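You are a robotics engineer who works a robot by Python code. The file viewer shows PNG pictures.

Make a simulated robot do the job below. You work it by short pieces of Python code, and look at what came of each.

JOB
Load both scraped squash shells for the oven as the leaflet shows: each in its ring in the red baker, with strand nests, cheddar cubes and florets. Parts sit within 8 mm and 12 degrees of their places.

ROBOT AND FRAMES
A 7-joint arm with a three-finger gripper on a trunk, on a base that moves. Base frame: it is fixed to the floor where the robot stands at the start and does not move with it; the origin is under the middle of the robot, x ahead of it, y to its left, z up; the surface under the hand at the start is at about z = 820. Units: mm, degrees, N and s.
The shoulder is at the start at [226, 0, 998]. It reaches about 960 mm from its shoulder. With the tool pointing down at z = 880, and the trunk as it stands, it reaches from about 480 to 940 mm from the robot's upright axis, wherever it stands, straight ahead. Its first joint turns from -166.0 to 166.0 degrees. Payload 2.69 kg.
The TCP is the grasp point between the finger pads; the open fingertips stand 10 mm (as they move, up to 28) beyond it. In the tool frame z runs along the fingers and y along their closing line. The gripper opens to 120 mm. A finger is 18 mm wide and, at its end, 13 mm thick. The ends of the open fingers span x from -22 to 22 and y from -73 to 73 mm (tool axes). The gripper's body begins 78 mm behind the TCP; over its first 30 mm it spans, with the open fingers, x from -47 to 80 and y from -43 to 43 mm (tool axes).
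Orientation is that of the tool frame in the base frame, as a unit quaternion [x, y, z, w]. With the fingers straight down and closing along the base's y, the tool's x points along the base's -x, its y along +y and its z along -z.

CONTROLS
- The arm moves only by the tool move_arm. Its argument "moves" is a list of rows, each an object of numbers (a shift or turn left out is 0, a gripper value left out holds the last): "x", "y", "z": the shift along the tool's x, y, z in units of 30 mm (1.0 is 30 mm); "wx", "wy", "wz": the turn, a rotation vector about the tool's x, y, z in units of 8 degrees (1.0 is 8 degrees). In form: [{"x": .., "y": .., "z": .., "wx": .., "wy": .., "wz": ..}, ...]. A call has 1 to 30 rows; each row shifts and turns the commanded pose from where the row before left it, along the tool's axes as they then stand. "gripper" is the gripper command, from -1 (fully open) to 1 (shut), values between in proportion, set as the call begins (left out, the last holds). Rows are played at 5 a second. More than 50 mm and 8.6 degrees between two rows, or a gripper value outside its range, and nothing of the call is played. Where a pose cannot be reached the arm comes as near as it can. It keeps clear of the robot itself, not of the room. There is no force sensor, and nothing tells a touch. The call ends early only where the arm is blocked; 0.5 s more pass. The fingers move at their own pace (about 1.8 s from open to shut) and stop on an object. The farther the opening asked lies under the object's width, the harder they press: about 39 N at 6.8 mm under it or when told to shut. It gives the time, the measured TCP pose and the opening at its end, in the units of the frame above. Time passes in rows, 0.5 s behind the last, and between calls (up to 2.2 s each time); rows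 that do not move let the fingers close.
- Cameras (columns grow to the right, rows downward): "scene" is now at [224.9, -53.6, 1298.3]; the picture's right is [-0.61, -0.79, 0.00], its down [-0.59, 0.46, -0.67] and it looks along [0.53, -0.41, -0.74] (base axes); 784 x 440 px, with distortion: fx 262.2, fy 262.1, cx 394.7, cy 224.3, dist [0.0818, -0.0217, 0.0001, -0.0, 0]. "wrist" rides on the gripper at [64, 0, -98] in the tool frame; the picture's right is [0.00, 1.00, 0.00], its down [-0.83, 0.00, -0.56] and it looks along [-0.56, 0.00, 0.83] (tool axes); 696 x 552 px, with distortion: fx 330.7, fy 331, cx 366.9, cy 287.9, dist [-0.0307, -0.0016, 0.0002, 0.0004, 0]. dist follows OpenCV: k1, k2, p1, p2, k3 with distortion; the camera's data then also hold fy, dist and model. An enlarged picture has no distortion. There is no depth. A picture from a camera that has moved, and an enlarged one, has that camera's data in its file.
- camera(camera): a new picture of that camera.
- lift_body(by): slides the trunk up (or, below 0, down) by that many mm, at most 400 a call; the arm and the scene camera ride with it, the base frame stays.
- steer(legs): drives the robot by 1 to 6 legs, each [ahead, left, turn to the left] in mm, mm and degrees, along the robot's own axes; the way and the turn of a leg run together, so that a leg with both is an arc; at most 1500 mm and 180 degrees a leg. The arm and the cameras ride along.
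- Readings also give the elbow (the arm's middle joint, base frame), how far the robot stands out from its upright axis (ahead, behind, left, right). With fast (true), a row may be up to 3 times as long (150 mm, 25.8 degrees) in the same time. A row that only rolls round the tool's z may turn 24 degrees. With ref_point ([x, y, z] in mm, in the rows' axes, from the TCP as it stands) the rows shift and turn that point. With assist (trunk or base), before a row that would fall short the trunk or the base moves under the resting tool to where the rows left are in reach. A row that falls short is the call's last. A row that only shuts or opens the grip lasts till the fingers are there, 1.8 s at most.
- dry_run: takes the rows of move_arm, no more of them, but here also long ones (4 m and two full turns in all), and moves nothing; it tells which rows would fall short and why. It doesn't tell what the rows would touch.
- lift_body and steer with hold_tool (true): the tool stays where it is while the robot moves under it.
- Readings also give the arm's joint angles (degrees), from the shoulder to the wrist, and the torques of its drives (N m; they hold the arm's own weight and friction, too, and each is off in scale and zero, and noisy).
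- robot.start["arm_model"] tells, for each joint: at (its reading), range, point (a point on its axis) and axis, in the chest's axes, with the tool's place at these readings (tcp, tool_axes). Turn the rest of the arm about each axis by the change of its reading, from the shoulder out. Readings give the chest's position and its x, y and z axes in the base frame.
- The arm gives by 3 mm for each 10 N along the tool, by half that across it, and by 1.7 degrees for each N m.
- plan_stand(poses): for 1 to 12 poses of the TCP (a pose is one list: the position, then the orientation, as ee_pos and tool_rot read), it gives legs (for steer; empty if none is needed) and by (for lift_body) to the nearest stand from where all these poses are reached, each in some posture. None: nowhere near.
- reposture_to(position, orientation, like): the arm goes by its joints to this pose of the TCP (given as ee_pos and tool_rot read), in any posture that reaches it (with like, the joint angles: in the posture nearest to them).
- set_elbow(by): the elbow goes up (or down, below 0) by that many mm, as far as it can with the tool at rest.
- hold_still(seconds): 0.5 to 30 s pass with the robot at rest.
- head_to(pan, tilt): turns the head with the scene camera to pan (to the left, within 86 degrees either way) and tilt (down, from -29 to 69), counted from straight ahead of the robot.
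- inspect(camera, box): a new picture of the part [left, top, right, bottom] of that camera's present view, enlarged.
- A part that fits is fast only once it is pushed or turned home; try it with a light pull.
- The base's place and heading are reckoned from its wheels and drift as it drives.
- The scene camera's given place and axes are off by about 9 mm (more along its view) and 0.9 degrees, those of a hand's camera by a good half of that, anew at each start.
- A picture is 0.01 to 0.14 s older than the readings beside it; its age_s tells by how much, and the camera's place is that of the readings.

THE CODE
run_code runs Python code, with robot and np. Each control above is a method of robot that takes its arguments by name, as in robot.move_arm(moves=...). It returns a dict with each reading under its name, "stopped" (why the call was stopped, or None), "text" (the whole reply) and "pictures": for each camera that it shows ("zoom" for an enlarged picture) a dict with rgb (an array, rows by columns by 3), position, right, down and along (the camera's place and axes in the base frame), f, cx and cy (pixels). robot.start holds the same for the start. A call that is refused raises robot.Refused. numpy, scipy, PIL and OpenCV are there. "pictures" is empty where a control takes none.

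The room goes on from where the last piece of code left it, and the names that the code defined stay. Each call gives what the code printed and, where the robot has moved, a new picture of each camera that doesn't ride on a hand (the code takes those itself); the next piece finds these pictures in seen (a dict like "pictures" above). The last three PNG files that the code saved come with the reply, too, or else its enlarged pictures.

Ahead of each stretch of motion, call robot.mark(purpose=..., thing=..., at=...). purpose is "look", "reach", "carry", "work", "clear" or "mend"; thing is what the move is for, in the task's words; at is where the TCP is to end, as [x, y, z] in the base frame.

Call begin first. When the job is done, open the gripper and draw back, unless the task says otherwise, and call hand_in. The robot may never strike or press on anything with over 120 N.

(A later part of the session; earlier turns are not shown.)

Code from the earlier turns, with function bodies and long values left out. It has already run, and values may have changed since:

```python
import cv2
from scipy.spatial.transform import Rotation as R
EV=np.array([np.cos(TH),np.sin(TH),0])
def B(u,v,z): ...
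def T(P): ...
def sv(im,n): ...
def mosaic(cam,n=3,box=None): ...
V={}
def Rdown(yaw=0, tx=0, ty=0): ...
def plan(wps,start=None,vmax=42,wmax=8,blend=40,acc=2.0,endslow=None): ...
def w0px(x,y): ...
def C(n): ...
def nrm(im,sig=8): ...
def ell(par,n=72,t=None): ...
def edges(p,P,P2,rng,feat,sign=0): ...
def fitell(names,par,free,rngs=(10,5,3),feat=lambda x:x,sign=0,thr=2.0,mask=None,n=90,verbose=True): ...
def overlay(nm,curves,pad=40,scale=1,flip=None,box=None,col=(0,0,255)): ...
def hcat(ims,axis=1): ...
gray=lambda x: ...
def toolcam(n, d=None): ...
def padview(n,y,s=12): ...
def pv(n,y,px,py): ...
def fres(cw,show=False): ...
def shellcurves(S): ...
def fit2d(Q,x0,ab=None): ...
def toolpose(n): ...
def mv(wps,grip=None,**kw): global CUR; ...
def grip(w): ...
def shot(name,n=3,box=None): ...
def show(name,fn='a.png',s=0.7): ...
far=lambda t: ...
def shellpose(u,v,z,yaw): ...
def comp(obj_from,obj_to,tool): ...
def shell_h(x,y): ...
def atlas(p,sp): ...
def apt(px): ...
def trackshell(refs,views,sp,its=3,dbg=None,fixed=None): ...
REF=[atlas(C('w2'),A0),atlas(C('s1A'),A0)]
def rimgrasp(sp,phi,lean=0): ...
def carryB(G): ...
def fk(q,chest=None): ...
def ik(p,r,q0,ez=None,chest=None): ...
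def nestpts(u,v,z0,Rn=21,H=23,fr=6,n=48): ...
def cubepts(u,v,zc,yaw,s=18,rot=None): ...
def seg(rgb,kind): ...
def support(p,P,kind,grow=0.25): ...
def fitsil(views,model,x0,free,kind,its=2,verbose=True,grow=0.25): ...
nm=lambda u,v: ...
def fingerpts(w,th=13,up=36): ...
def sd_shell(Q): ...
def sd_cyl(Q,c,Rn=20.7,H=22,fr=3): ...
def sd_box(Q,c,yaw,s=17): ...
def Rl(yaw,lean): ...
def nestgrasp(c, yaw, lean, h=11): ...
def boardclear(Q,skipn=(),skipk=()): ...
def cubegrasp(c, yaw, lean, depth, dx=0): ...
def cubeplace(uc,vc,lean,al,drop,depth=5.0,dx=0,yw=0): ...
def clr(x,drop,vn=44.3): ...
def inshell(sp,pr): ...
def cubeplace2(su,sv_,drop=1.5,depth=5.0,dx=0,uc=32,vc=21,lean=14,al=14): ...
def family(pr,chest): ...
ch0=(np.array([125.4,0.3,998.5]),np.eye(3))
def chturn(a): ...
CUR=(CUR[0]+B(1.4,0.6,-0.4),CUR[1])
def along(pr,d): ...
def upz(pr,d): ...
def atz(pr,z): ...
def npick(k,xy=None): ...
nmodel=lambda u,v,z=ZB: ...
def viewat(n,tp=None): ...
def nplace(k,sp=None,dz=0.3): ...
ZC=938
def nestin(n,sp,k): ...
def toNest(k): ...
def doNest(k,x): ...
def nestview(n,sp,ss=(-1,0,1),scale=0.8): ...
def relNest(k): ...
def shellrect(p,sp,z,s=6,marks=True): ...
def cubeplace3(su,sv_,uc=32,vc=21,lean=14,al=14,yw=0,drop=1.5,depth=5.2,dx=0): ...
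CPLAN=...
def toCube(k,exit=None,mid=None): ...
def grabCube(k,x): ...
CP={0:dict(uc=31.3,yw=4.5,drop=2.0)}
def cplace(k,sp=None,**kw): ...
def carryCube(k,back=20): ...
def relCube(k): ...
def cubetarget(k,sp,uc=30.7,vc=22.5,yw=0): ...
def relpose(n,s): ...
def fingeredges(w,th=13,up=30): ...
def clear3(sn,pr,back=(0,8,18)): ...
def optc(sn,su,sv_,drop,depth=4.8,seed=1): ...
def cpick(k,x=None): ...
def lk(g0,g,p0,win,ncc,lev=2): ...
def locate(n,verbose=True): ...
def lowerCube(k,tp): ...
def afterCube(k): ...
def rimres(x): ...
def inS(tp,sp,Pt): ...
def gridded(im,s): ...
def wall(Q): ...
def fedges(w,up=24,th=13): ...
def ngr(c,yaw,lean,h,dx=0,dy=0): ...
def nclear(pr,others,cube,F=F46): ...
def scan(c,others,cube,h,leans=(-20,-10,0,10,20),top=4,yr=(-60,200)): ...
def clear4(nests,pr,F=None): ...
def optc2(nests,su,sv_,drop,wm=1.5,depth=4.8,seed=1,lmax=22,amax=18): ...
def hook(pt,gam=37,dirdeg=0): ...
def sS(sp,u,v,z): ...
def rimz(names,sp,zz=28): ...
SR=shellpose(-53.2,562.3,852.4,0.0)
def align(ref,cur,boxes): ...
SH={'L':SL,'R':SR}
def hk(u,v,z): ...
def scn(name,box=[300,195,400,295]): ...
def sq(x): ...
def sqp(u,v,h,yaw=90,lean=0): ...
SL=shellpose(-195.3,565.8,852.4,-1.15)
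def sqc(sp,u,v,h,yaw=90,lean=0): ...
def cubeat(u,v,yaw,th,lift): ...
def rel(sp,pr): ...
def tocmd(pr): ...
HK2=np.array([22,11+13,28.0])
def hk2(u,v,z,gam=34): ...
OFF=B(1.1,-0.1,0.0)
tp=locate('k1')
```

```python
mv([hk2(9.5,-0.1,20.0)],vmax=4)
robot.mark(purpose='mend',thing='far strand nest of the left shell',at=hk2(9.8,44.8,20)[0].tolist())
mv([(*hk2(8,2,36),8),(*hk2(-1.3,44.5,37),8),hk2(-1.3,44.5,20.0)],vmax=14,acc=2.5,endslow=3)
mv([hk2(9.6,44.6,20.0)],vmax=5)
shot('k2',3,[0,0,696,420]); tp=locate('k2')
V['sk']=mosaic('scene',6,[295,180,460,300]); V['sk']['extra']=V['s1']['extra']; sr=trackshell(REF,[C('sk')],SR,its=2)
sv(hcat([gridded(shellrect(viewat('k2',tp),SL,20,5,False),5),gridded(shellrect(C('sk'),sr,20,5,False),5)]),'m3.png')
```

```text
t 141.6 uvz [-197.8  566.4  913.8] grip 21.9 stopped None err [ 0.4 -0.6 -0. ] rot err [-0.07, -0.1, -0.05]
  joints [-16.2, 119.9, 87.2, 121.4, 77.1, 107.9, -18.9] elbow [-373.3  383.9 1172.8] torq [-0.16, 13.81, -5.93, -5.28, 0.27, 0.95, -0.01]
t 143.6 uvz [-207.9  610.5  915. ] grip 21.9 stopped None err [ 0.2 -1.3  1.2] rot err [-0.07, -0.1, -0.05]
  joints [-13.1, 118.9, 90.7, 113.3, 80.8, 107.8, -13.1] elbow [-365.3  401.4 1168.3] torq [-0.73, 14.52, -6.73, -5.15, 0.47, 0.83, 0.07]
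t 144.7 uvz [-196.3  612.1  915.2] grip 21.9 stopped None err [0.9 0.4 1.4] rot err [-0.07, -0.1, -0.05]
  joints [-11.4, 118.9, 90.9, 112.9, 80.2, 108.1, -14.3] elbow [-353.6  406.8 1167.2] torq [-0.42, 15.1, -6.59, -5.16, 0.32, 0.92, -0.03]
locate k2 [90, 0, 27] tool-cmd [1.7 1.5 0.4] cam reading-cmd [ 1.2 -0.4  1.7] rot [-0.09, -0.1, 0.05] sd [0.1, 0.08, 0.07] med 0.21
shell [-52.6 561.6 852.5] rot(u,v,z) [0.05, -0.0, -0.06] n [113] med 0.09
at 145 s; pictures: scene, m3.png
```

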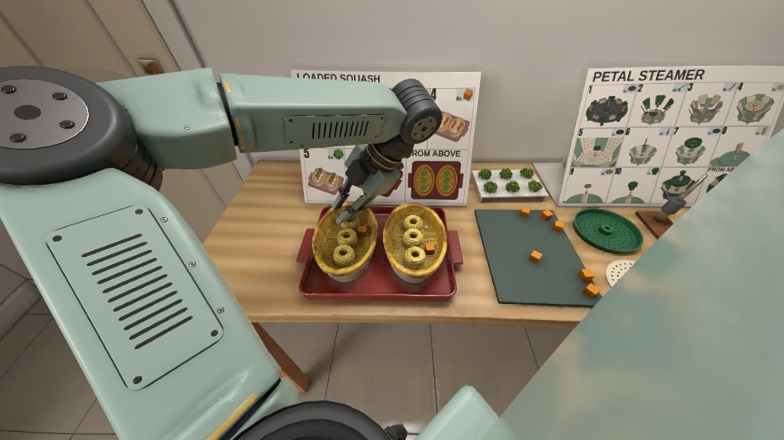

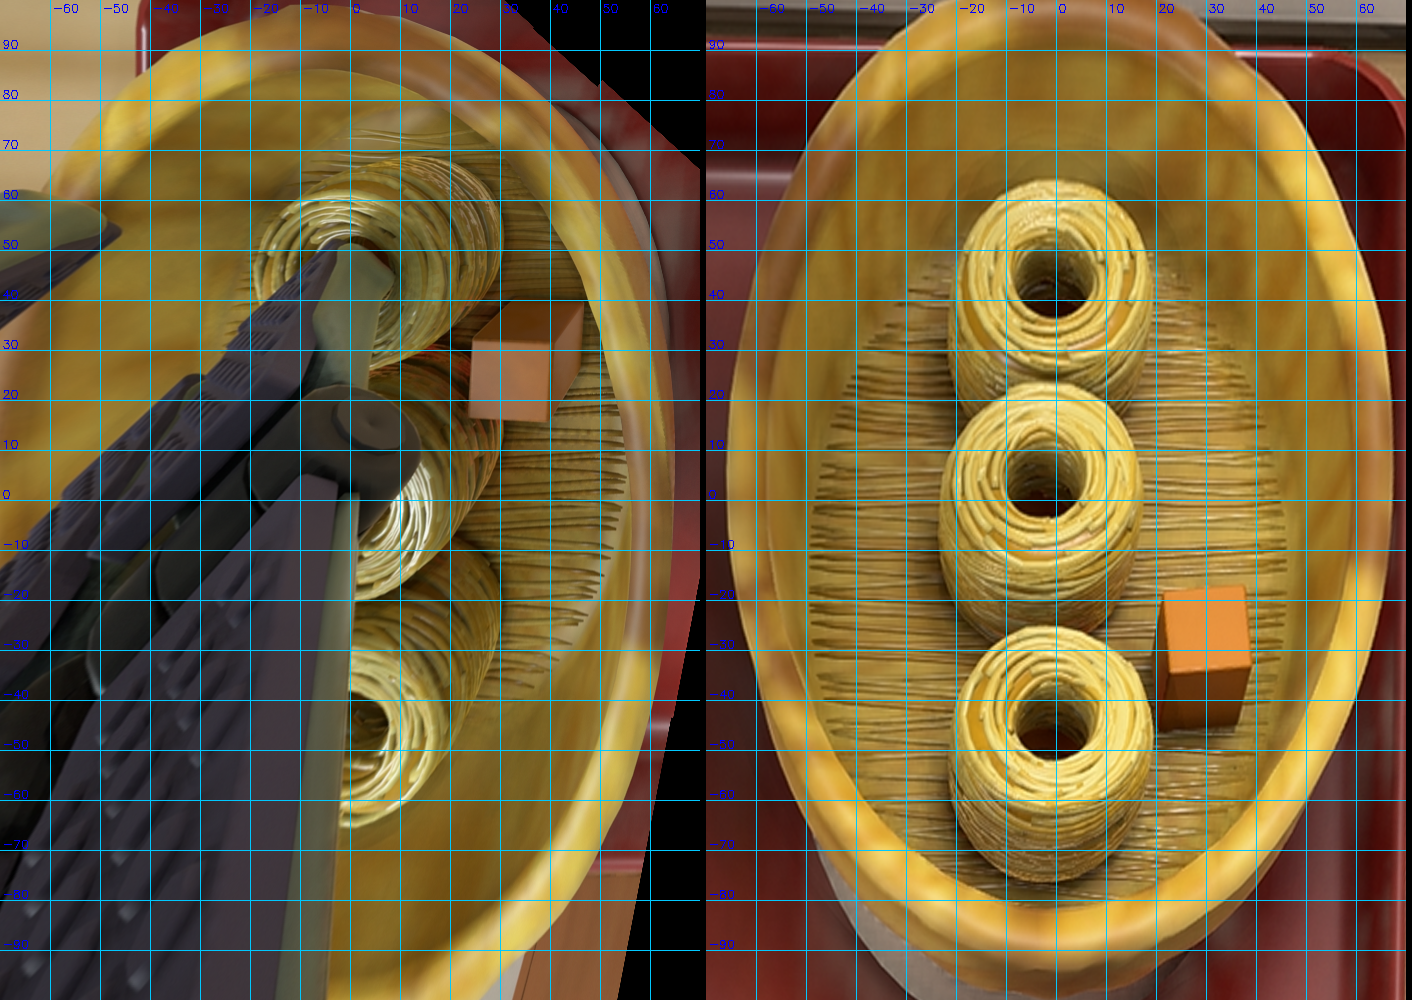

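```python
SR=shellpose(-53.0,562.1,852.4,0.0); SH['R']=SR
OFF=B(1.0,0.6,0.2)
def hk3(u,v,z,gam=34):
    r=R.from_euler('z',-60,degrees=True)*R.from_rotvec(EV*np.radians(gam))*Rdown(135); return sS(SR,u,v,z)-r.apply(HK2)-OFF,r
dd=np.array([0.5,-0.866]); c0=np.array([-2.3,4.0])
pr=hk3(*(c0+2*dd),20);Q=T(SR[1].inv().apply(pr[0]+OFF+pr[1].apply(fedges(22,50))-SR[0])); print('wall %.1f'%wall(Q).min(),'cube %.1f'%sd_box(Q,np.array([30.5,-22.8,7.7]),5).min())
robot.mark(purpose='mend',thing='middle strand nest of the right shell',at=hk3(*(9*dd),20)[0].tolist())
mv([(*hk2(8,44.6,52),15),(*hk3(-6,5,54),15),hk3(*(c0+2*dd),29)],vmax=30,acc=3,endslow=3)
shot('k3',3,[0,0,696,480]); tp=locate('k3'); OFF=tp[0]-CUR[0]+B(0,0,0.4); print(T(OFF))
assert np.linalg.norm(OFF)<3.5
mv([hk3(*(c0+2*dd),20)],vmax=5); mv([hk3(*(9.1*dd),20)],vmax=5)
shot('k4',3,[0,0,696,480]); tp=locate('k4')
V['sk']=mosaic('scene',6,[370,195,460,295]); V['sk']['extra']=V['s1']['extra']
sv(hcat([gridded(shellrect(viewat('k4',tp),SR,20,5,False),5),gridded(shellrect(C('sk'),sr,20,5,False),5)]),'m3.png')
```

```text
wall 19.2 cube 26.3
t 147.5 uvz [-58.6 575.5 923.8] grip 21.9 stopped None err [1.2 1.2 1.2] rot err [0.21, -0.42, -0.13]
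  joints [-7.7, 113.7, 75.7, 134.8, 93.2, 100.5, 15.6] elbow [-351.8  428.4 1145.2] torq [-0.98, 11.42, -6.11, -5.39, 0.77, 0.44, 0.03]
locate k3 [11, 89, 95] tool-cmd [ 1.6  0.1 -0.9] cam reading-cmd [ 0.2 -1.2 -0.2] rot [0.21, -0.31, -0.07] sd [0.05, 0.07, 0.1] med 0.14
[ 1.6  0.1 -0.5]
t 148.4 uvz [-60.1 574.9 915.4] grip 21.9 stopped None err [0.2 0.1 1.1] rot err [0.21, -0.42, -0.13]
  joints [-7.7, 113.3, 76.9, 135.3, 94.1, 100.0, 15.1] elbow [-353.3  427.5 1143.7] torq [-0.4, 11.98, -5.96, -4.33, 0.78, 0.48, -0.01]
t 149.5 uvz [-54.3 565.3 914.7] grip 21.9 stopped None err [0.1 0.7 0.4] rot err [0.21, -0.42, -0.13]
  joints [-6.7, 113.8, 76.4, 136.3, 93.0, 100.5, 13.2] elbow [-343.7  429.5 1145.4] torq [-1.18, 12.04, -6.5, -4.74, 0.68, 0.62, -0.01]
locate k4 [8, 106, 94] tool-cmd [ 1.3  0.3 -0.2] cam reading-cmd [ 0.7 -1.4  0.8] rot [0.18, -0.25, -0.04] sd [0.05, 0.06, 0.1] med 0.17
at 150 s; pictures: scene, m3.png
```

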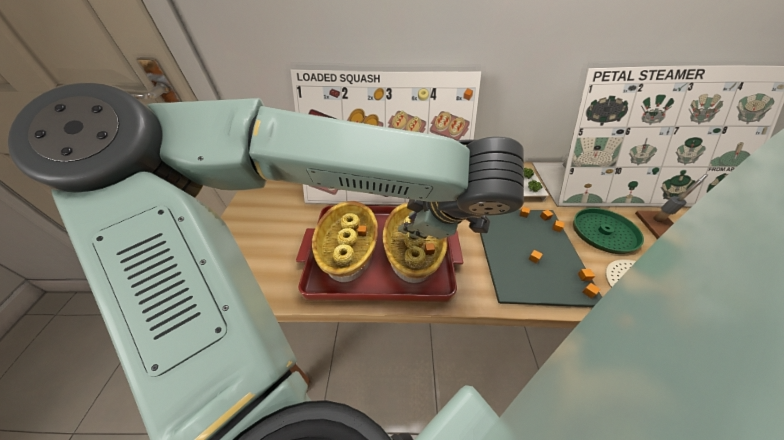

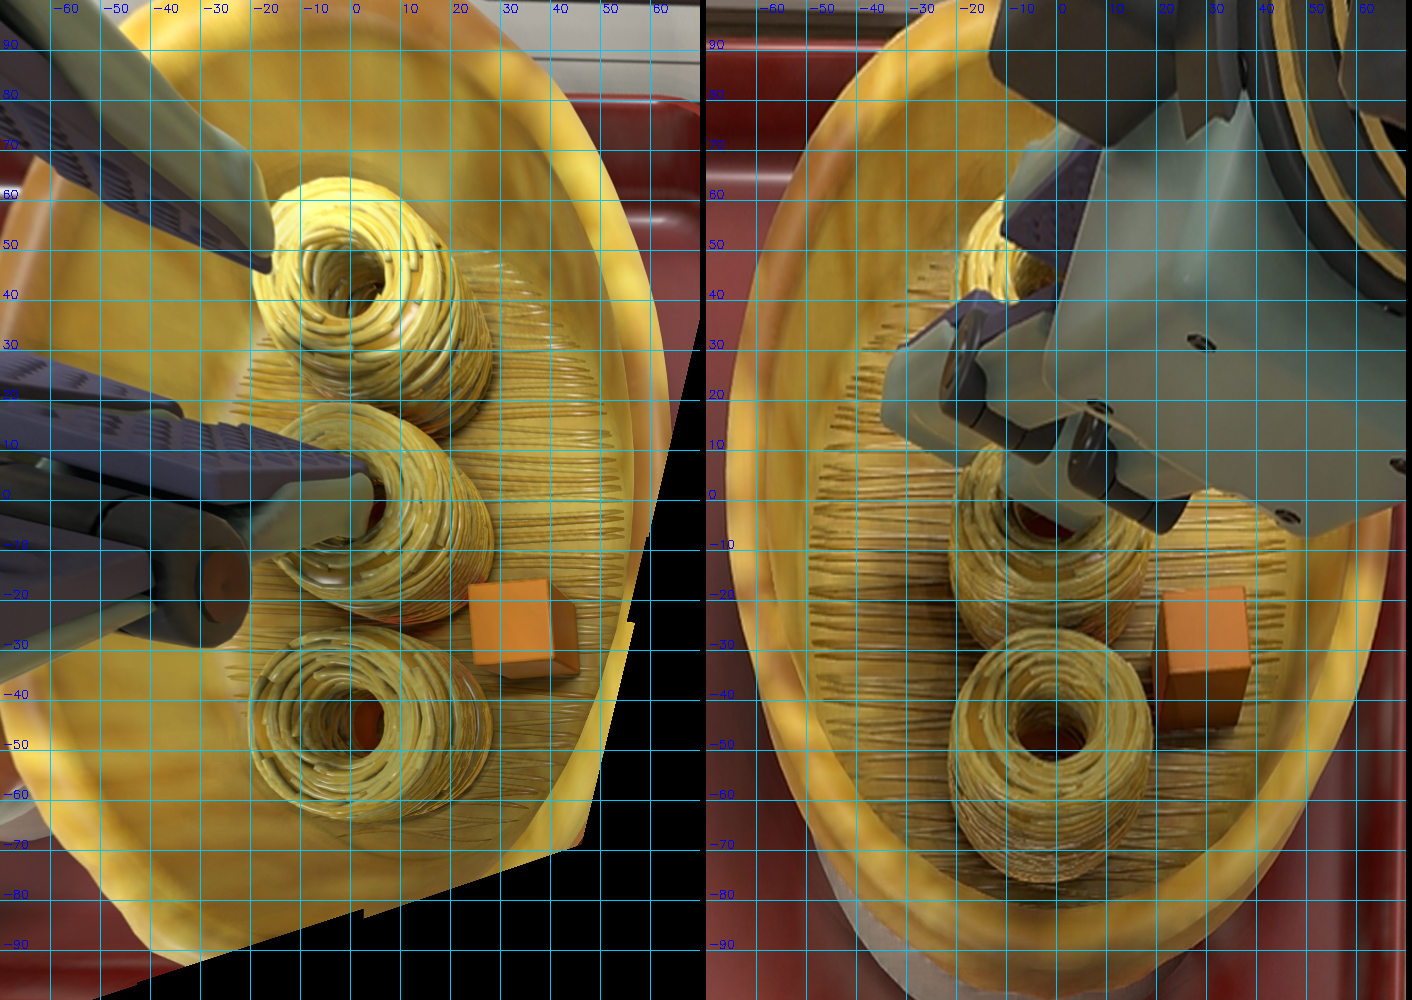

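```python
NP={'L':[(0.5,44.5),(0.3,0),(0.2,-44.2)],'R':[(-0.3,44.6),(-0.3,0),(-0.3,-44.8)]}
def cabove(k,h,sp=None):
    su=CPLAN[k][3]; p_,r_=cplace(k,sp); return p_+B(su*0.15*h,0,h),r_
for k in range(2,8):
    i,dy,sn,su,sv_=CPLAN[k]; x,c=optc2(NP[sn],su,sv_,7.0,wm=1.4)
    CP[k]=dict(uc=x[0],vc=x[1],lean=x[2],al=x[3],yw=x[4]*su*-sv_,drop=7.0,depth=4.8,dx=x[5]*su*sv_)
    path=np.array([clear4(NP[sn],rel(SH[sn],cabove(k,h))) for h in(0,4,8,14,20,30)])
    print(k,sn,su,sv_,np.round(x,1),np.round(c,1),'wall on way',np.round(path[:,3],1),family(cplace(k),ch0))
def carryCube(k,h=14):
    sn=CPLAN[k][2]; pl=cplace(k)
    robot.mark(purpose='carry',thing='cheddar cube %d to the %s shell'%(k+1,'left' if sn=='L' else 'right'),at=pl[0].tolist())
    o=B(1.0,0.2,0.2)
    a=cabove(k,42);b=cabove(k,h)
    mv([(*atz(CUR,ZC+2),45),(a[0]-o,a[1],16),(b[0]-o,b[1])],acc=2.5,endslow=4,wmax=8.4)
    shot('cc%d'%k,3); return locate('cc%d'%k)
x=toCube(2,exit=(*upz(CUR,36),18))
x2=grabCube(2,x)
tp=carryCube(2); print(np.round(clear4(NP['L'],rel(SL,tp)),1))
sv(hcat([cv2.resize(V['cc2']['rgb'][::-1,::-1].copy(),None,fx=0.45,fy=0.45,interpolation=cv2.INTER_AREA),gridded(shellrect(viewat('cc2',tp),SL,20,4,False),4)]),'c.png')
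```

```text
2 L -1 1 [31.7 20.5 11.5 13.7  3.  -0.8] [ 2.2  2.3 27.9  3.7] wall on way [ 3.7  4.1  4.4  5.7  7.3 15.2] 1040:(95,105,46) 1080:(102,99,49) 1110:(107,94,52) 1140:(113,90,56) 1165:(117,86,59)
3 R -1 1 [32.7 20.5 11.  13.2  3.  -1.4] [ 1.9  2.1 28.2  3.3] wall on way [ 3.3  3.7  4.   5.4  7.2 15.4] 1040:(95,99,26) 1080:(102,93,30) 1110:(107,88,33) 1140:(112,84,36) 1165:(117,80,39)
4 R 1 1 [32.5 20.5 11.5 13.5  3.  -1.4] [ 2.2  2.4 28.5  3.6] wall on way [ 3.6  3.9  4.3  5.6  7.3 15.3] 1080:(102,111,21) 1110:(107,106,23) 1140:(113,101,26) 1165:(118,97,29)
5 L -1 -1 [31.8 20.5 10.3 14.5  3.  -0.8] [28.5  2.2  2.1  3.5] wall on way [ 3.5  3.9  4.3  5.6  7.  15. ] 1040:(94,83,-128) 1080:(101,77,-126) 1110:(106,72,-124) 1140:(111,67,-122) 1165:(116,63,-119)
6 R -1 -1 [31.9 20.6  9.8 14.2  3.  -0.7] [28.2  1.9  1.8  3.3] wall on way [ 3.3  3.6  4.   5.4  6.9 15.1] 1040:(94,87,-158) 1080:(101,80,-156) 1110:(106,75,-155) 1140:(111,69,-153) 1165:(116,65,-152)
7 L 1 -1 [32.6 20.5 11.7 13.6  2.9 -1.3] [28.2  2.4  1.9  3.3] wall on way [ 3.3  3.7  4.1  5.4  7.1 15.2] 1040:(94,109,-165) 1080:(101,102,-164) 1110:(106,97,-164) 1140:(111,91,-163) 1165:(116,87,-162)
t 152.2 uvz [213.6 676.  898.1] grip 21.9 stopped None err [0.7 1.2 1.5] rot err [-0.02, -0.28, -0.31]
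  joints [33.0, 98.4, 80.5, 71.9, 75.7, 94.8, 51.6] elbow [-139.2  535.5 1053.4] torq [-1.22, 21.62, -7.58, -0.86, -0.2, -0.23, -0.07]
[218.9, 668.3, 836.0, -26.5, 16.5] views 1 med [0.09]
expected [221.3 669.8 836.  -31.1  16.5]
t 153.7 uvz [214.7 670.1 867.7] grip 26.9 stopped None err [-0.8  0.1  0.5] rot err [0.07, -0.06, -0.26]
  joints [31.4, 96.3, 82.2, 76.1, 77.5, 91.1, 45.5] elbow [-145.7  535.4 1039.2] torq [-0.53, 21.11, -7.8, -1.29, -0.33, -0.07, 0.07]
t 154.7 uvz [214.6 670.  867.7] grip 17.3 stopped None err [-0.9  0.1  0.5] rot err [0.18, -0.03, -0.25]
  joints [31.4, 96.3, 82.2, 76.2, 77.5, 91.1, 45.6] elbow [-145.7  535.4 1039.2] torq [-0.69, 21.25, -7.78, -1.17, -0.22, -0.19, 0.03]
[219.8, 668.1, 836.0, -26.9, 16.5] views 1 med [0.08]
[219.9, 668.0, 836.7, -26.9, 16.5] views 1 med [0.1]
in hand [-1.6 -0.2 31.5] [-1.3 -0.2 30.9] nominal [-2.5 -0.  31.3]
t 158.3 uvz [-233.7  595.1  914. ] grip 17.3 stopped None err [ 0.1 -1.2  1.2] rot err [0.31, 0.02, -0.02]
  joints [-30.9, 102.2, 78.7, 101.5, 58.1, 101.6, 49.1] elbow [-453.5  332.6 1077.4] torq [-1.25, 15.85, -7.45, -2.99, -0.51, 0.04, 0.04]
locate cc2 [112, 0, 2] tool-cmd [ 0.7 -1.4  0.1] cam reading-cmd [ 0.4 -2.9 -0.3] rot [0.39, 0.03, 0.14] sd [0.1, 0.09, 0.15] med 0.22
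[ 8.4 15.7 33.   5.4]
at 158 s; pictures: scene, c.png
```

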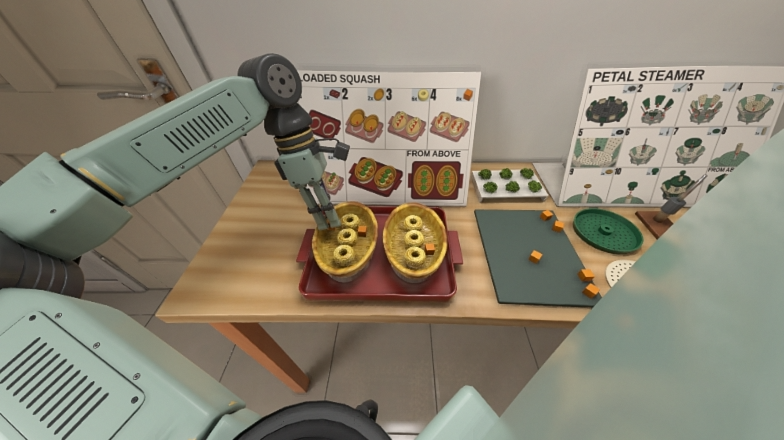

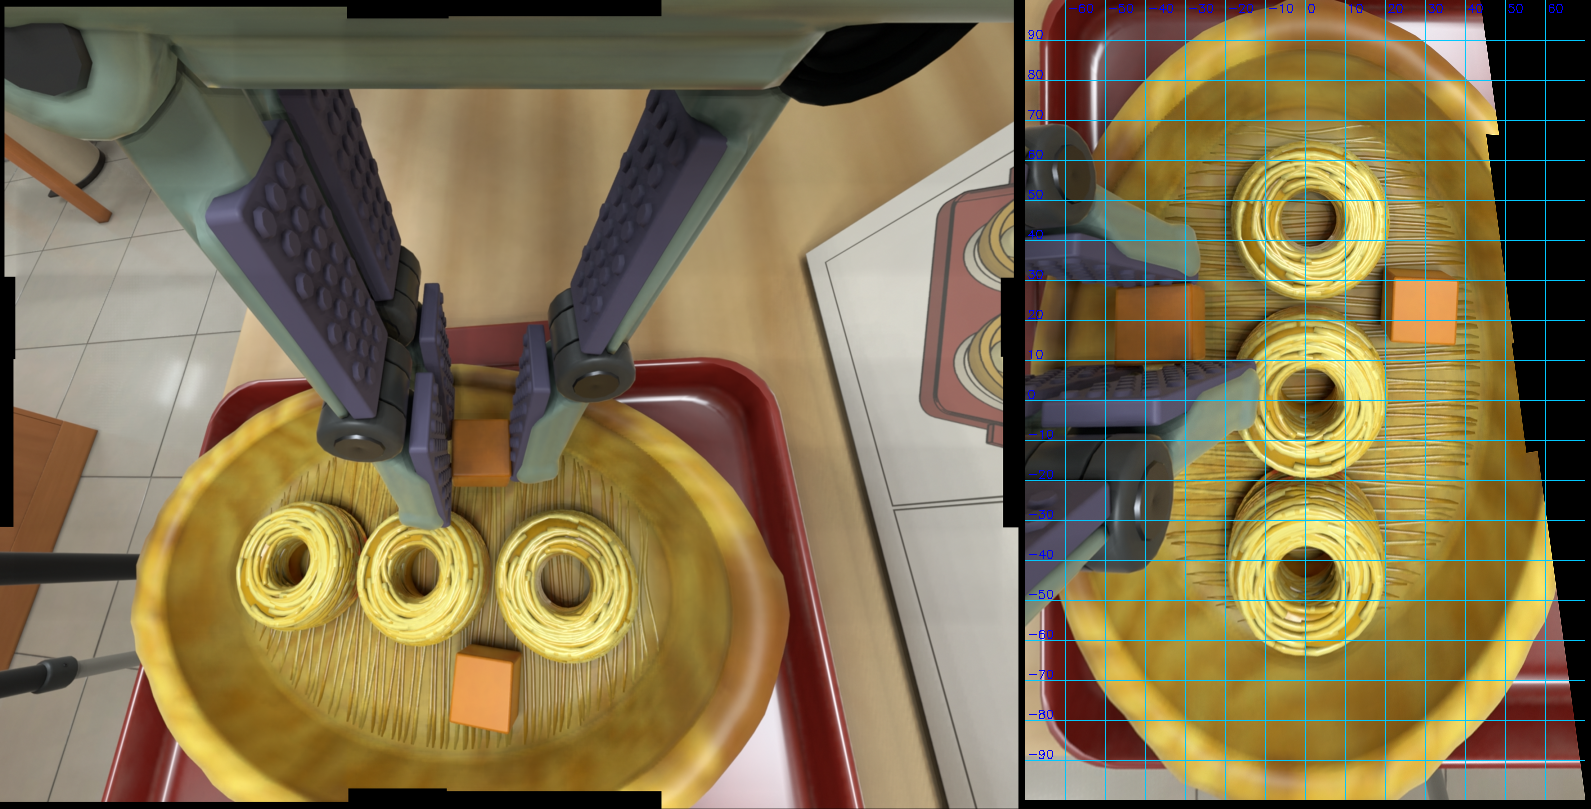

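```python
pl=cplace(2)
print('planned',np.round(clear4(NP['L'],rel(SH['L'],pl)),1))
robot.mark(purpose='carry',thing='cheddar cube 3 to the left shell',at=pl[0].tolist())
c=lowerCube(2,tp)
tp=locate('cd2'); print(np.round(clear4(NP['L'],rel(SH['L'],tp)),1))
sv(hcat([overlay(viewat('cd2',tp),[cubepts(*cubetarget(2,SH['L']))],scale=1.6,pad=200),shellrect(viewat('cd2',tp),SH['L'],18,4)]),'c.png')
```

```text
planned [ 2.2  2.3 27.9  3.7]
t 159.4 uvz [-231.   596.8  900.7] grip 17.3 stopped None err [ 0.4 -1.2  1.9] rot err [0.36, 0.17, 0.0]
  joints [-30.5, 101.2, 79.9, 101.9, 59.3, 100.5, 49.0] elbow [-457.4  338.8 1073.1] torq [-1.23, 15.81, -7.5, -2.57, -0.46, 0.06, -0.03]
locate cd2 [92, 0, 1] tool-cmd [ 0.7 -0.2  0.8] cam reading-cmd [ 0.6 -1.6  0. ] rot [0.41, 0.1, 0.13] sd [0.1, 0.09, 0.15] med 0.28
clear [ 2.2  3.2 29.3  3.8]
locate cd2 [92, 0, 1] tool-cmd [ 0.7 -0.2  0.8] cam reading-cmd [ 0.6 -1.6  0. ] rot [0.41, 0.1, 0.13] sd [0.1, 0.09, 0.15] med 0.28
[ 2.2  3.2 29.3  3.3]
at 159 s; pictures: scene, c.png
```

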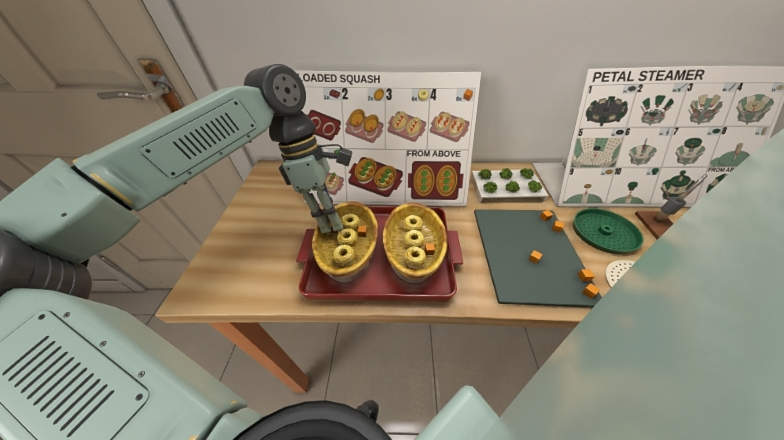

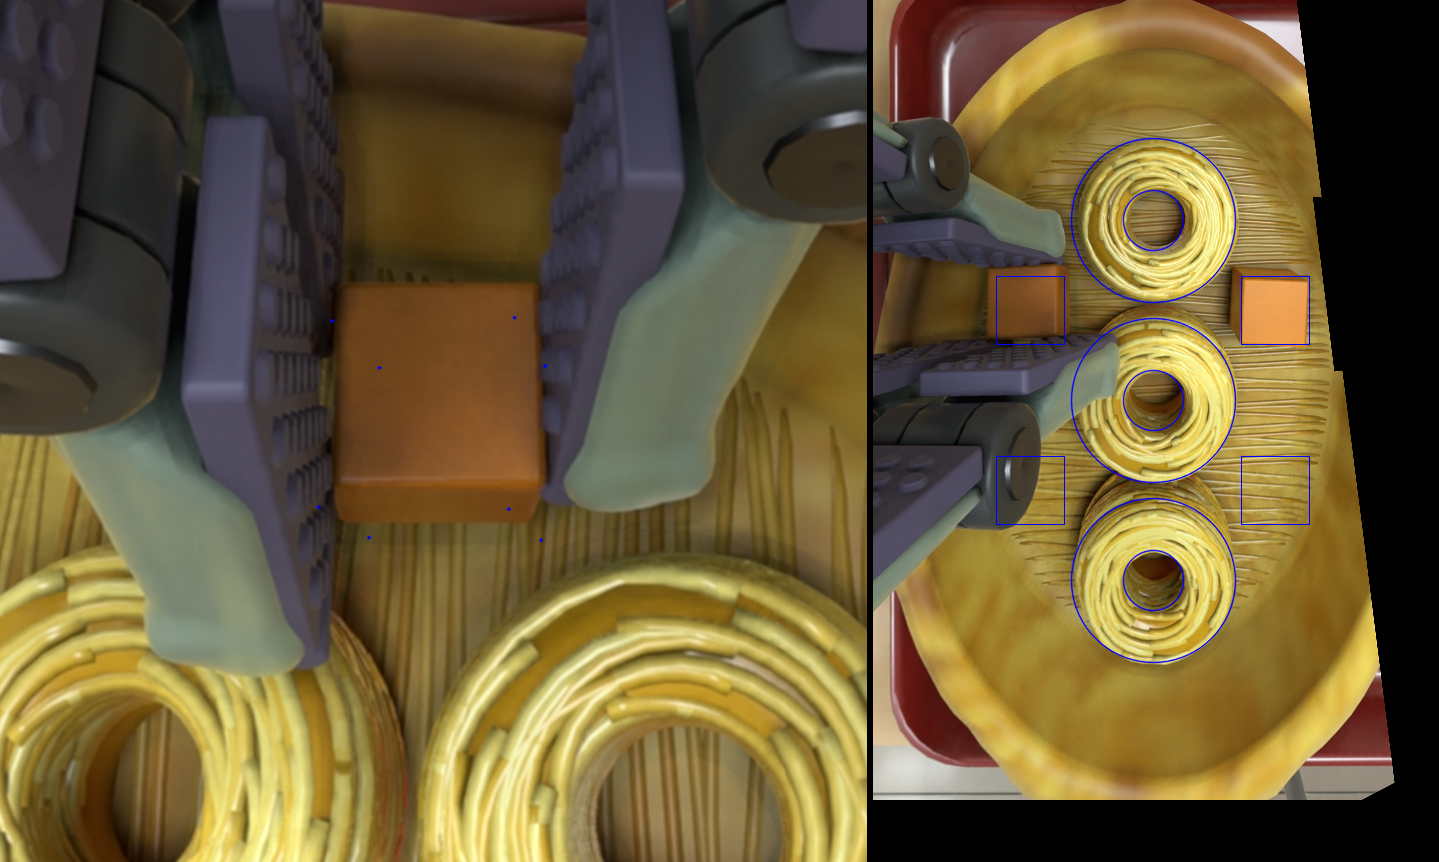

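```python
relCube(2); sv(afterCube(2),'c.png')
```

```text
t 160.0 uvz [-231.   596.5  900.5] grip 21.2 stopped None err [ 0.4 -1.4  1.7] rot err [0.17, 0.09, -0.18]
  joints [-30.4, 101.2, 80.0, 101.8, 59.2, 100.7, 49.0] elbow [-452.2  339.1 1069.3] torq [-0.94, 16.34, -7.59, -2.55, -0.43, 0.07, -0.02]
locate ce2 [88, 0, 1] tool-cmd [ 0.6 -0.4  0.4] cam reading-cmd [ 0.4 -1.1  0.8] rot [0.15, 0.14, 0.03] sd [0.1, 0.09, 0.16] med 0.29
at 160 s; pictures: scene, c.png
```

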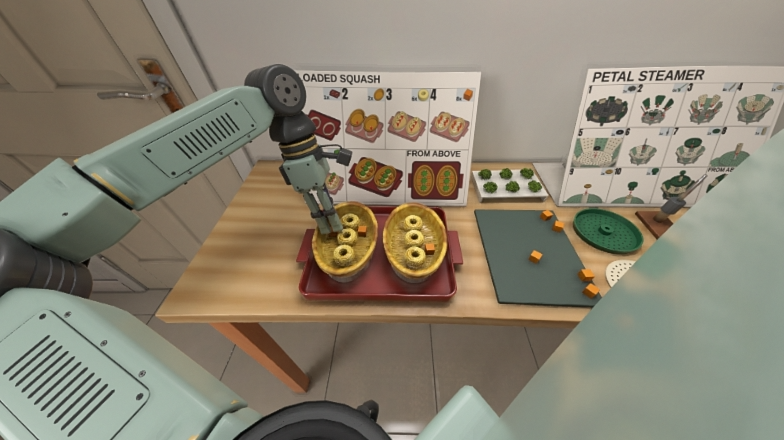

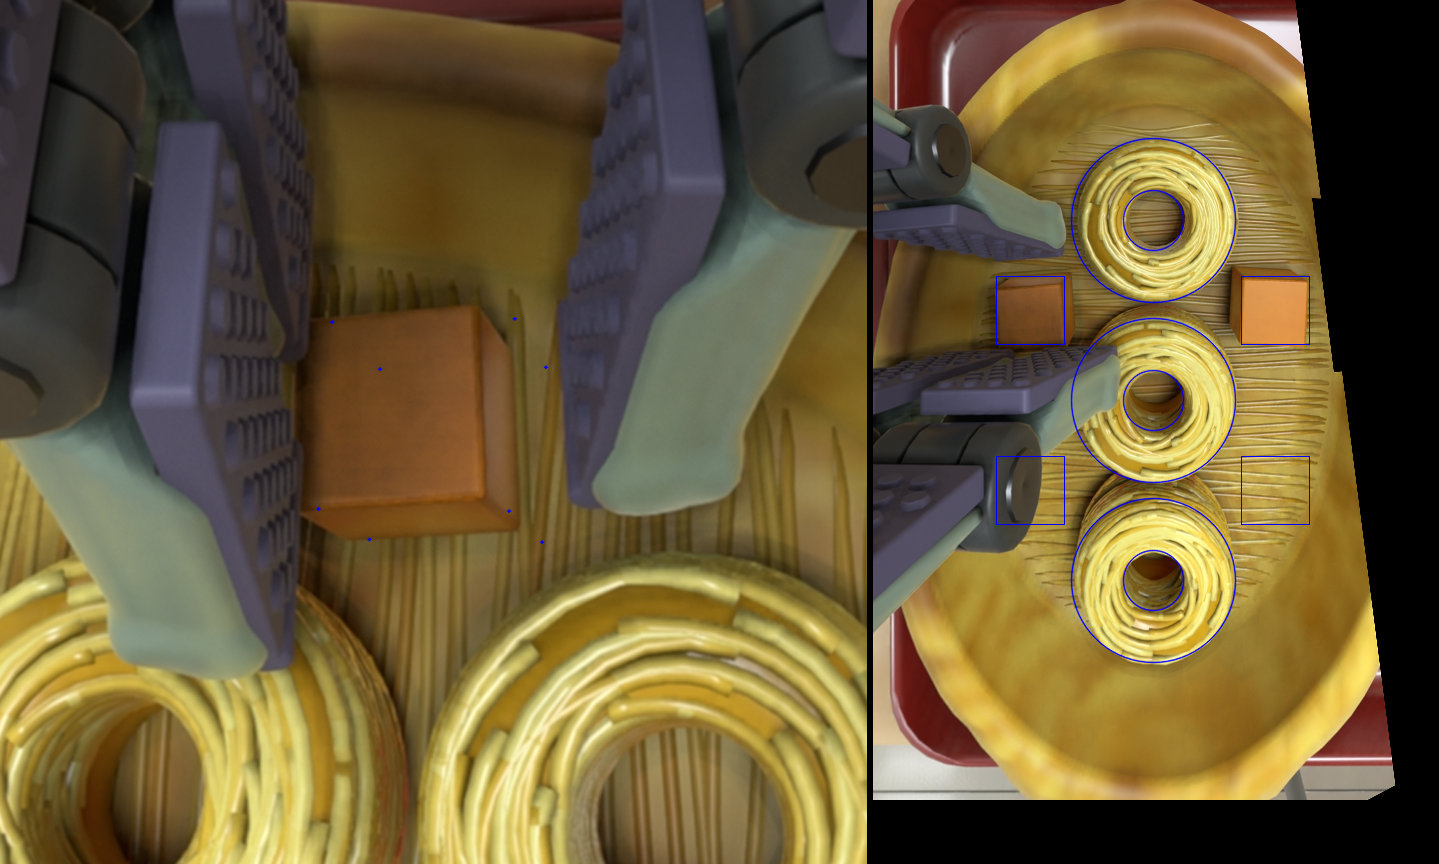

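```python
x=toCube(3,exit=(*upz(CUR,36),18)); print(np.round(x,1))
sv(overlay(viewat('ca'),[cubepts(x)] if False else [cubepts(*[x])],scale=1.5,pad=120),'c.png') if False else show('ca','c.png',1.0)
```

```text
t 163.7 uvz [265.2 456.8 897. ] grip 21.2 stopped None err [ 0.8 -0.5  0.2] rot err [0.22, -0.09, -0.28]
  joints [36.0, 108.4, 82.1, 110.7, 79.5, 85.1, -59.2] elbow [-119.3  518.7 1113.3] torq [-1.01, 14.87, -8.03, -3.77, 0.31, -0.19, 0.1]
[269.2, 462.5, 836.0, 37.8, 16.5] views 1 med [0.09]
expected [271.2 462.7 836.   38.8  16.5]
[269.2 462.5 836.   37.8  16.5]
at 164 s; pictures: scene, c.png
```

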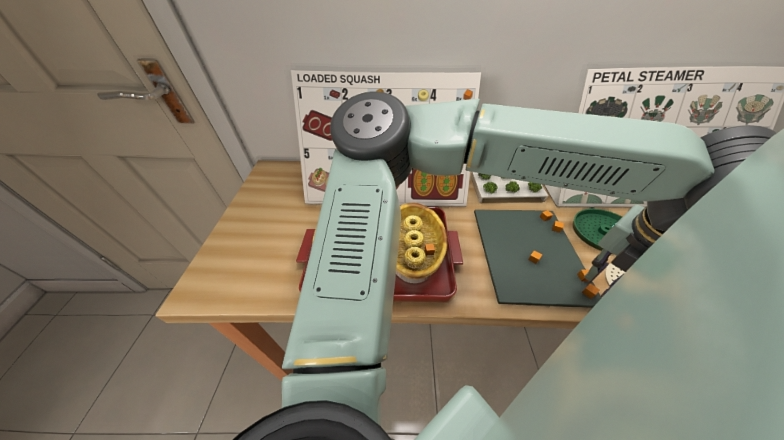

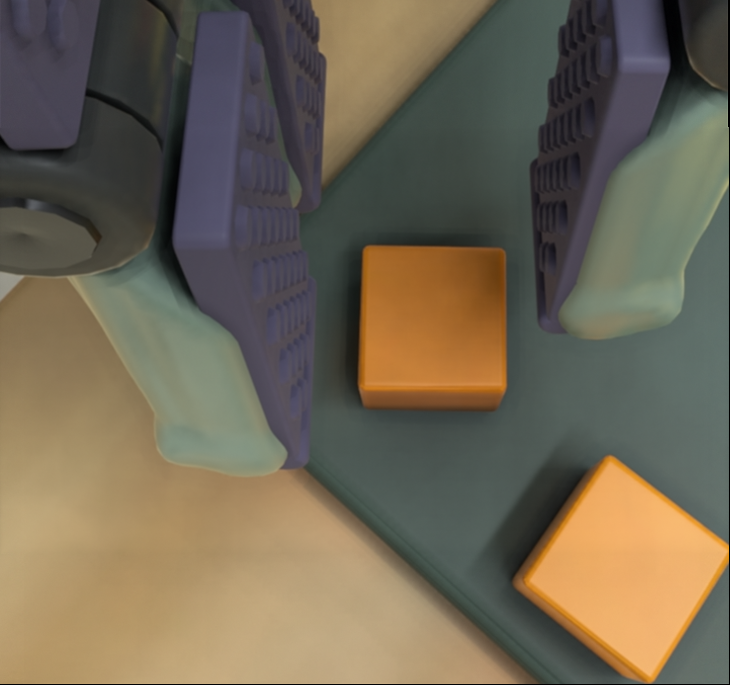

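```python
x2=grabCube(3,x); tp=carryCube(3)
k=3;sn='R'
pl=cplace(k); print('planned',np.round(clear4(NP[sn],rel(SH[sn],pl)),1))
sv(hcat([overlay(viewat('cc3',tp),[cubepts(*cubetarget(k,SH[sn]))],scale=1.2,pad=300),shellrect(viewat('cc3',tp),SH[sn],18,4)]),'c.png')
```

```text
t 165.0 uvz [268.  459.6 869.5] grip 27.2 stopped None err [ 1.2 -1.   2.2] rot err [0.15, -0.25, -0.28]
  joints [36.3, 106.4, 85.1, 111.4, 82.3, 82.8, -58.7] elbow [-115.8  522.6 1097.8] torq [-1.31, 15.36, -7.91, -3.38, 0.36, -0.2, 0.01]
t 166.1 uvz [268.  459.6 869.7] grip 17.4 stopped None err [ 1.2 -1.   2.4] rot err [0.15, -0.09, -0.28]
  joints [36.3, 106.4, 85.1, 111.4, 82.3, 82.8, -58.7] elbow [-115.8  522.6 1097.8] torq [-0.78, 15.32, -7.56, -3.37, 0.25, -0.16, 0.02]
[269.2, 462.6, 836.0, 37.3, 16.5] views 1 med [0.08]
[269.2, 462.6, 835.8, 37.3, 16.5] views 1 med [0.1]
in hand [-2.9 -0.1 31.4] [-3.  -0.1 31.6] nominal [-3.  -0.  31.3]
t 169.4 uvz [-92.  590.8 915. ] grip 17.4 stopped None err [ 0.3 -0.7  2.1] rot err [0.05, 0.27, -0.13]
  joints [-16.1, 98.2, 74.6, 107.2, 60.3, 98.7, 27.2] elbow [-410.1  412.6 1057.4] torq [-0.69, 15.84, -7.79, -2.72, -0.51, -0.12, -0.01]
locate cc3 [36, 126, 5] tool-cmd [0.5 0.3 0.9] cam reading-cmd [ 0.4 -1.8  1.4] rot [0.24, 0.16, -0.19] sd [0.08, 0.08, 0.09] med 0.25
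planned [ 1.9  2.1 28.2  3.3]
at 169 s; pictures: scene, c.png
```

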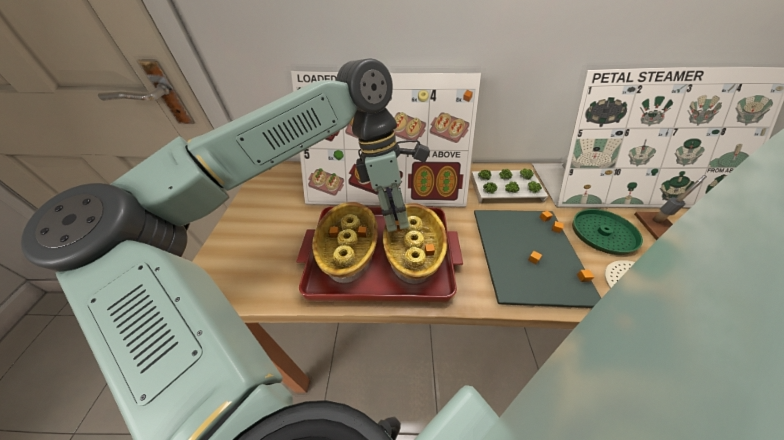

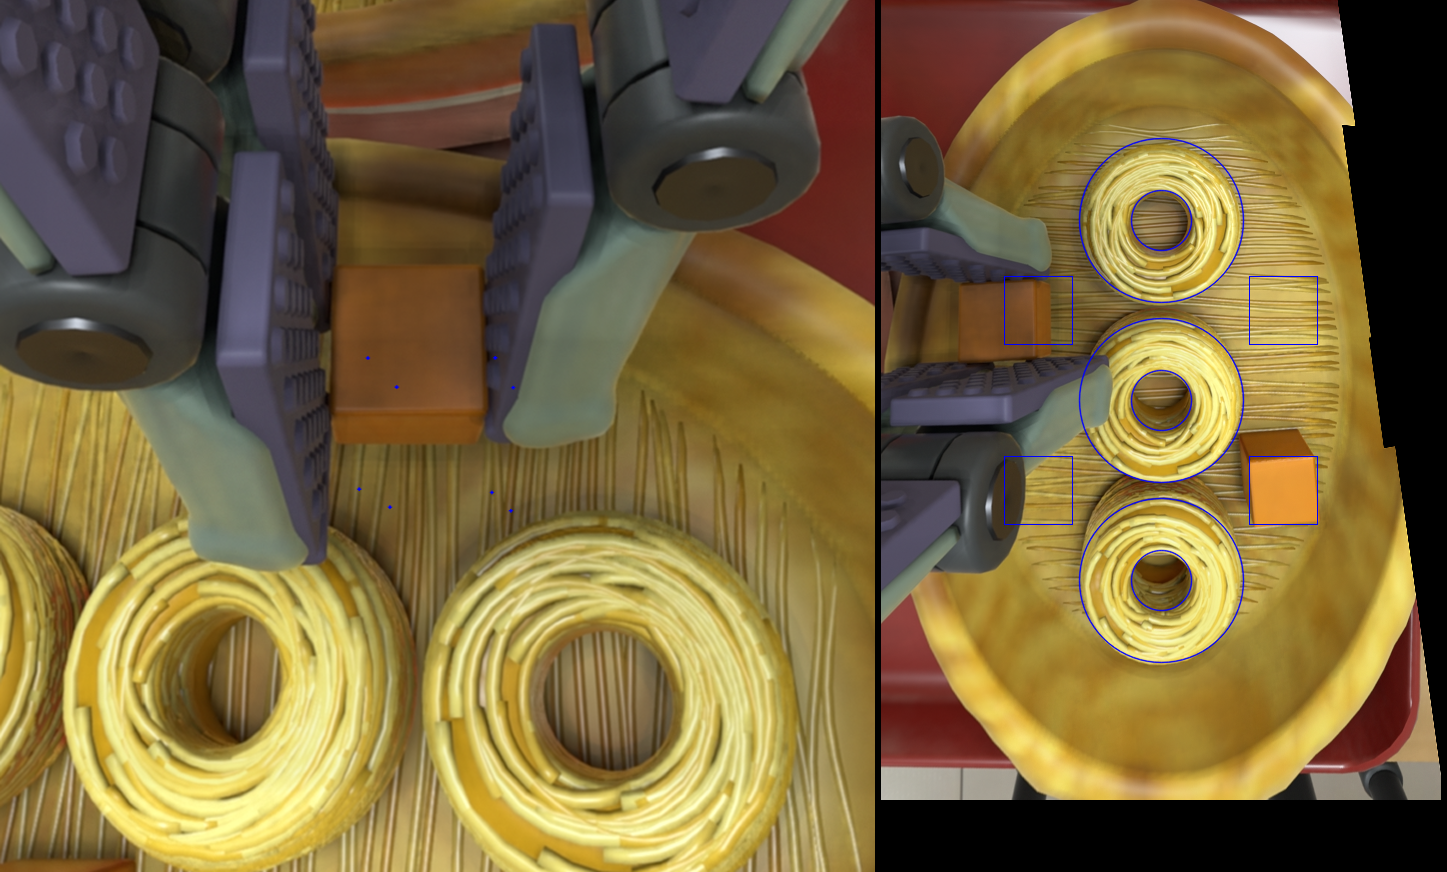

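```python
def finishCube(k,tp):
    sn=CPLAN[k][2]; lowerCube(k,tp); t2=locate('cd%d'%k,verbose=False)
    c=clear4(NP[sn],rel(SH[sn],t2)); d=T(t2[0]-cplace(k)[0]); rot=np.degrees((CUR[1].inv()*t2[1]).magnitude())
    print('clear4',np.round(c,1),'off',np.round(d,1),'rot %.2f'%rot)
    if c[:3].min()>1.0 and c[3]>2 and np.abs(d).max()<1.8 and rot<0.8:
        relCube(k); sv(afterCube(k),'c.png'); return True
    sv(hcat([overlay(viewat('cd%d'%k,t2),[cubepts(*cubetarget(k,SH[sn]))],scale=1.6,pad=200),shellrect(viewat('cd%d'%k,t2),SH[sn],18,4)]),'c.png'); return False
print(finishCube(3,tp))
```

```text
t 170.4 uvz [-89.3 589.3 901. ] grip 17.4 stopped None err [ 0.5 -2.1  2.8] rot err [0.11, 0.17, -0.14]
  joints [-16.0, 97.2, 75.9, 108.0, 61.7, 97.6, 27.0] elbow [-410.1  414.1 1051.6] torq [-0.88, 15.33, -7.79, -2.2, -0.44, -0.16, -0.02]
locate cd3 [15, 107, 1] tool-cmd [0.2 0.5 1.2] cam reading-cmd [-0.1 -1.1  0.8] rot [0.16, 0.11, -0.21] sd [0.08, 0.08, 0.14] med 0.31
clear [ 2.2  2.4 28.6  3.4]
clear4 [ 2.2  2.4 28.6  3.1] off [-0.3  0.2  0.3] rot 0.29
t 171.0 uvz [-90.2 590.4 899.5] grip 21.6 stopped None err [-0.5 -1.1  1.3] rot err [0.05, 0.27, -0.13]
  joints [-16.0, 97.1, 76.0, 108.1, 61.8, 97.5, 27.0] elbow [-411.1  414.7 1052.3] torq [-1.11, 15.57, -7.52, -2.21, -0.56, -0.08, 0.01]
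locate ce3 [11, 99, 1] tool-cmd [0.2 0.5 0.2] cam reading-cmd [-0.2 -0.6 -0.3] rot [0.24, 0.23, -0.21] sd [0.09, 0.08, 0.15] med 0.27
True
at 171 s; pictures: scene, c.png
```

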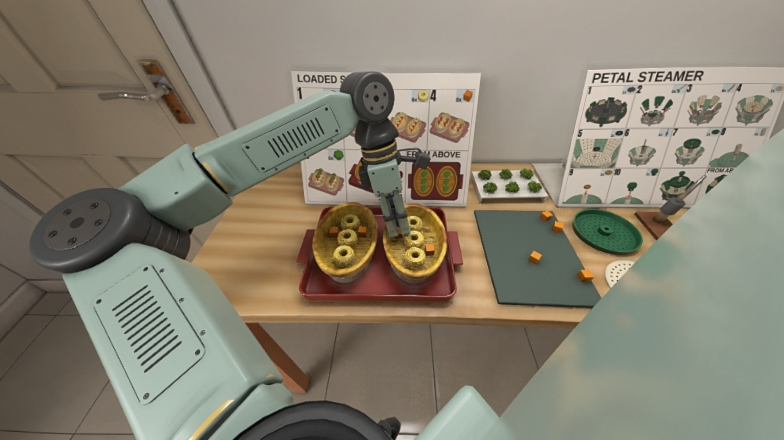

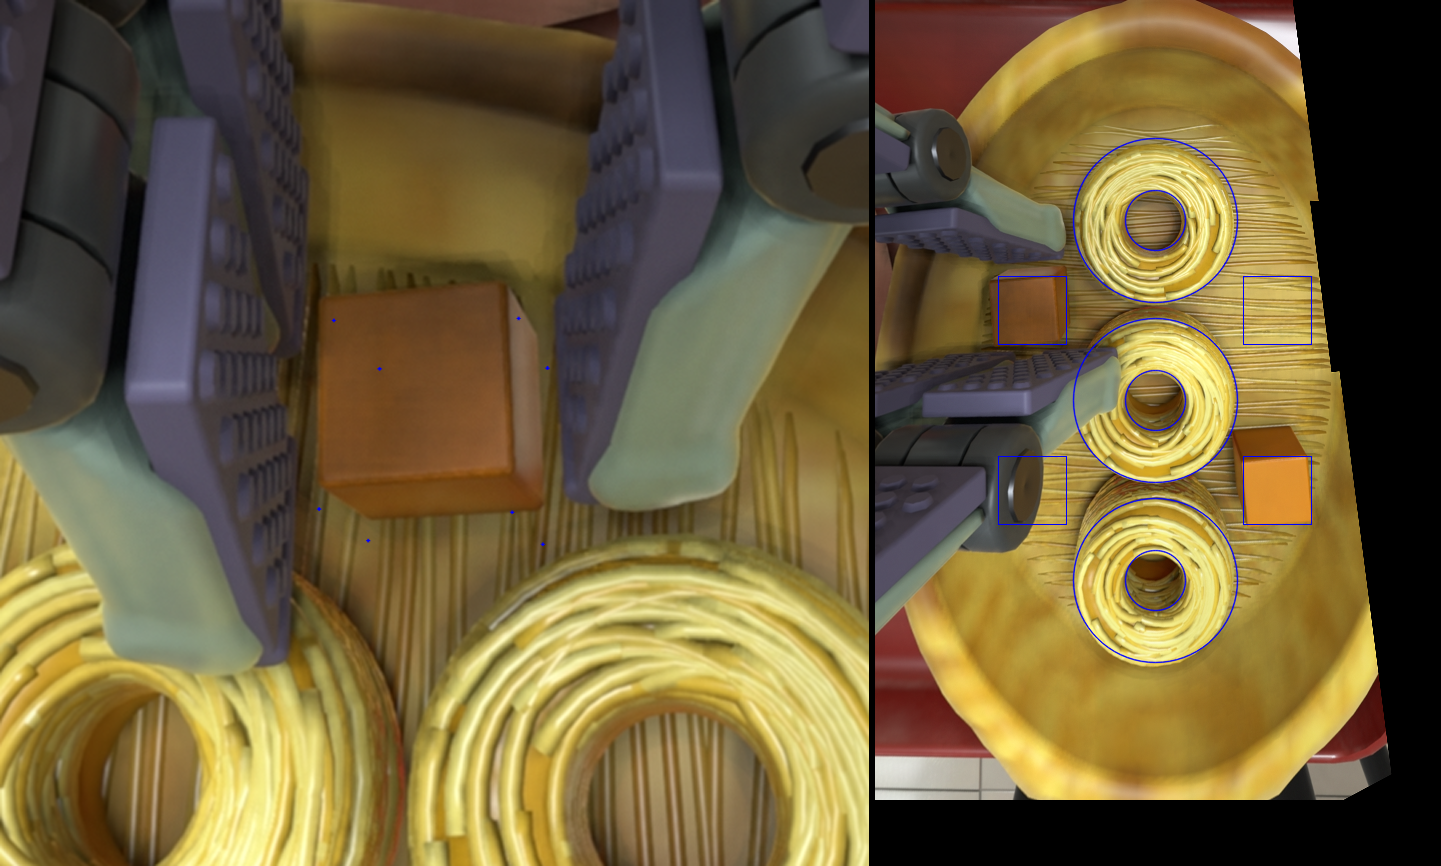

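```python
def fetchCube(k,mid=None):
    x=toCube(k,exit=(*upz(CUR,36),18),mid=mid); x2=grabCube(k,x); tp=carryCube(k); sn=CPLAN[k][2]
    pl=cplace(k); print('planned',np.round(clear4(NP[sn],rel(SH[sn],pl)),1))
    sv(hcat([overlay(viewat('cc%d'%k,tp),[cubepts(*cubetarget(k,SH[sn]))],scale=1.2,pad=300),shellrect(viewat('cc%d'%k,tp),SH[sn],18,4)]),'c.png')
    return tp
tp=fetchCube(4)
```

```text
t 174.1 uvz [289.3 497.5 897.7] grip 21.3 stopped None err [1.2 1.  1. ] rot err [-0.15, -0.02, 0.11]
  joints [52.0, 110.8, 93.9, 81.8, 67.4, 100.7, -6.3] elbow [ -24.4  496.8 1119.1] torq [-0.97, 20.13, -7.33, -3.3, -0.18, 0.3, -0.03]
[275.8, 494.7, 836.0, 1.9, 16.5] views 1 med [0.09]
expected [279.  496.3 836.    1.4  16.5]
t 175.4 uvz [280.2 495.5 869.7] grip 27.6 stopped None err [1.2 0.7 2.4] rot err [-0.21, -0.07, -0.04]
  joints [50.4, 109.1, 95.1, 85.6, 68.7, 98.1, -8.2] elbow [ -34.1  503.  1106.9] torq [-1.12, 19.32, -7.64, -3.55, -0.06, 0.29, 0.02]
t 176.2 uvz [280.1 495.6 869.7] grip 17.1 stopped None err [1.2 0.8 2.4] rot err [-0.21, -0.07, -0.04]
  joints [50.4, 109.1, 95.1, 85.6, 68.7, 98.0, -8.2] elbow [ -34.1  503.  1106.9] torq [-0.67, 19.35, -7.0, -3.66, -0.08, 0.43, -0.01]
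[275.5, 494.9, 836.0, 1.9, 16.5] views 1 med [0.41]
[273.3, 494.9, 832.6, 1.9, 16.5] views 1 med [0.21]
in hand [ 2.8 -0.2 31.4] [ 1.4 -0.3 35.2] nominal [ 3.1  0.  31.3]
t 179.1 uvz [-13.7 591.1 911.8] grip 17.1 stopped None err [ 2.  -0.7 -1.1] rot err [-0.03, 0.27, -0.14]
  joints [6.5, 109.1, 84.9, 99.9, 62.3, 107.3, 23.7] elbow [-289.2  483.4 1115.2] torq [-1.19, 16.74, -7.35, -3.52, -0.23, 0.44, 0.02]
locate cc4 [14, 38, 25] tool-cmd [ 3.2  0.5 -1.1] cam reading-cmd [ 2.  -1.5  1.2] rot [-0.1, 0.26, -0.03] sd [0.12, 0.13, 0.12] med 0.23
planned [ 2.2  2.4 28.5  3.6]
at 179 s; pictures: scene, c.png
```

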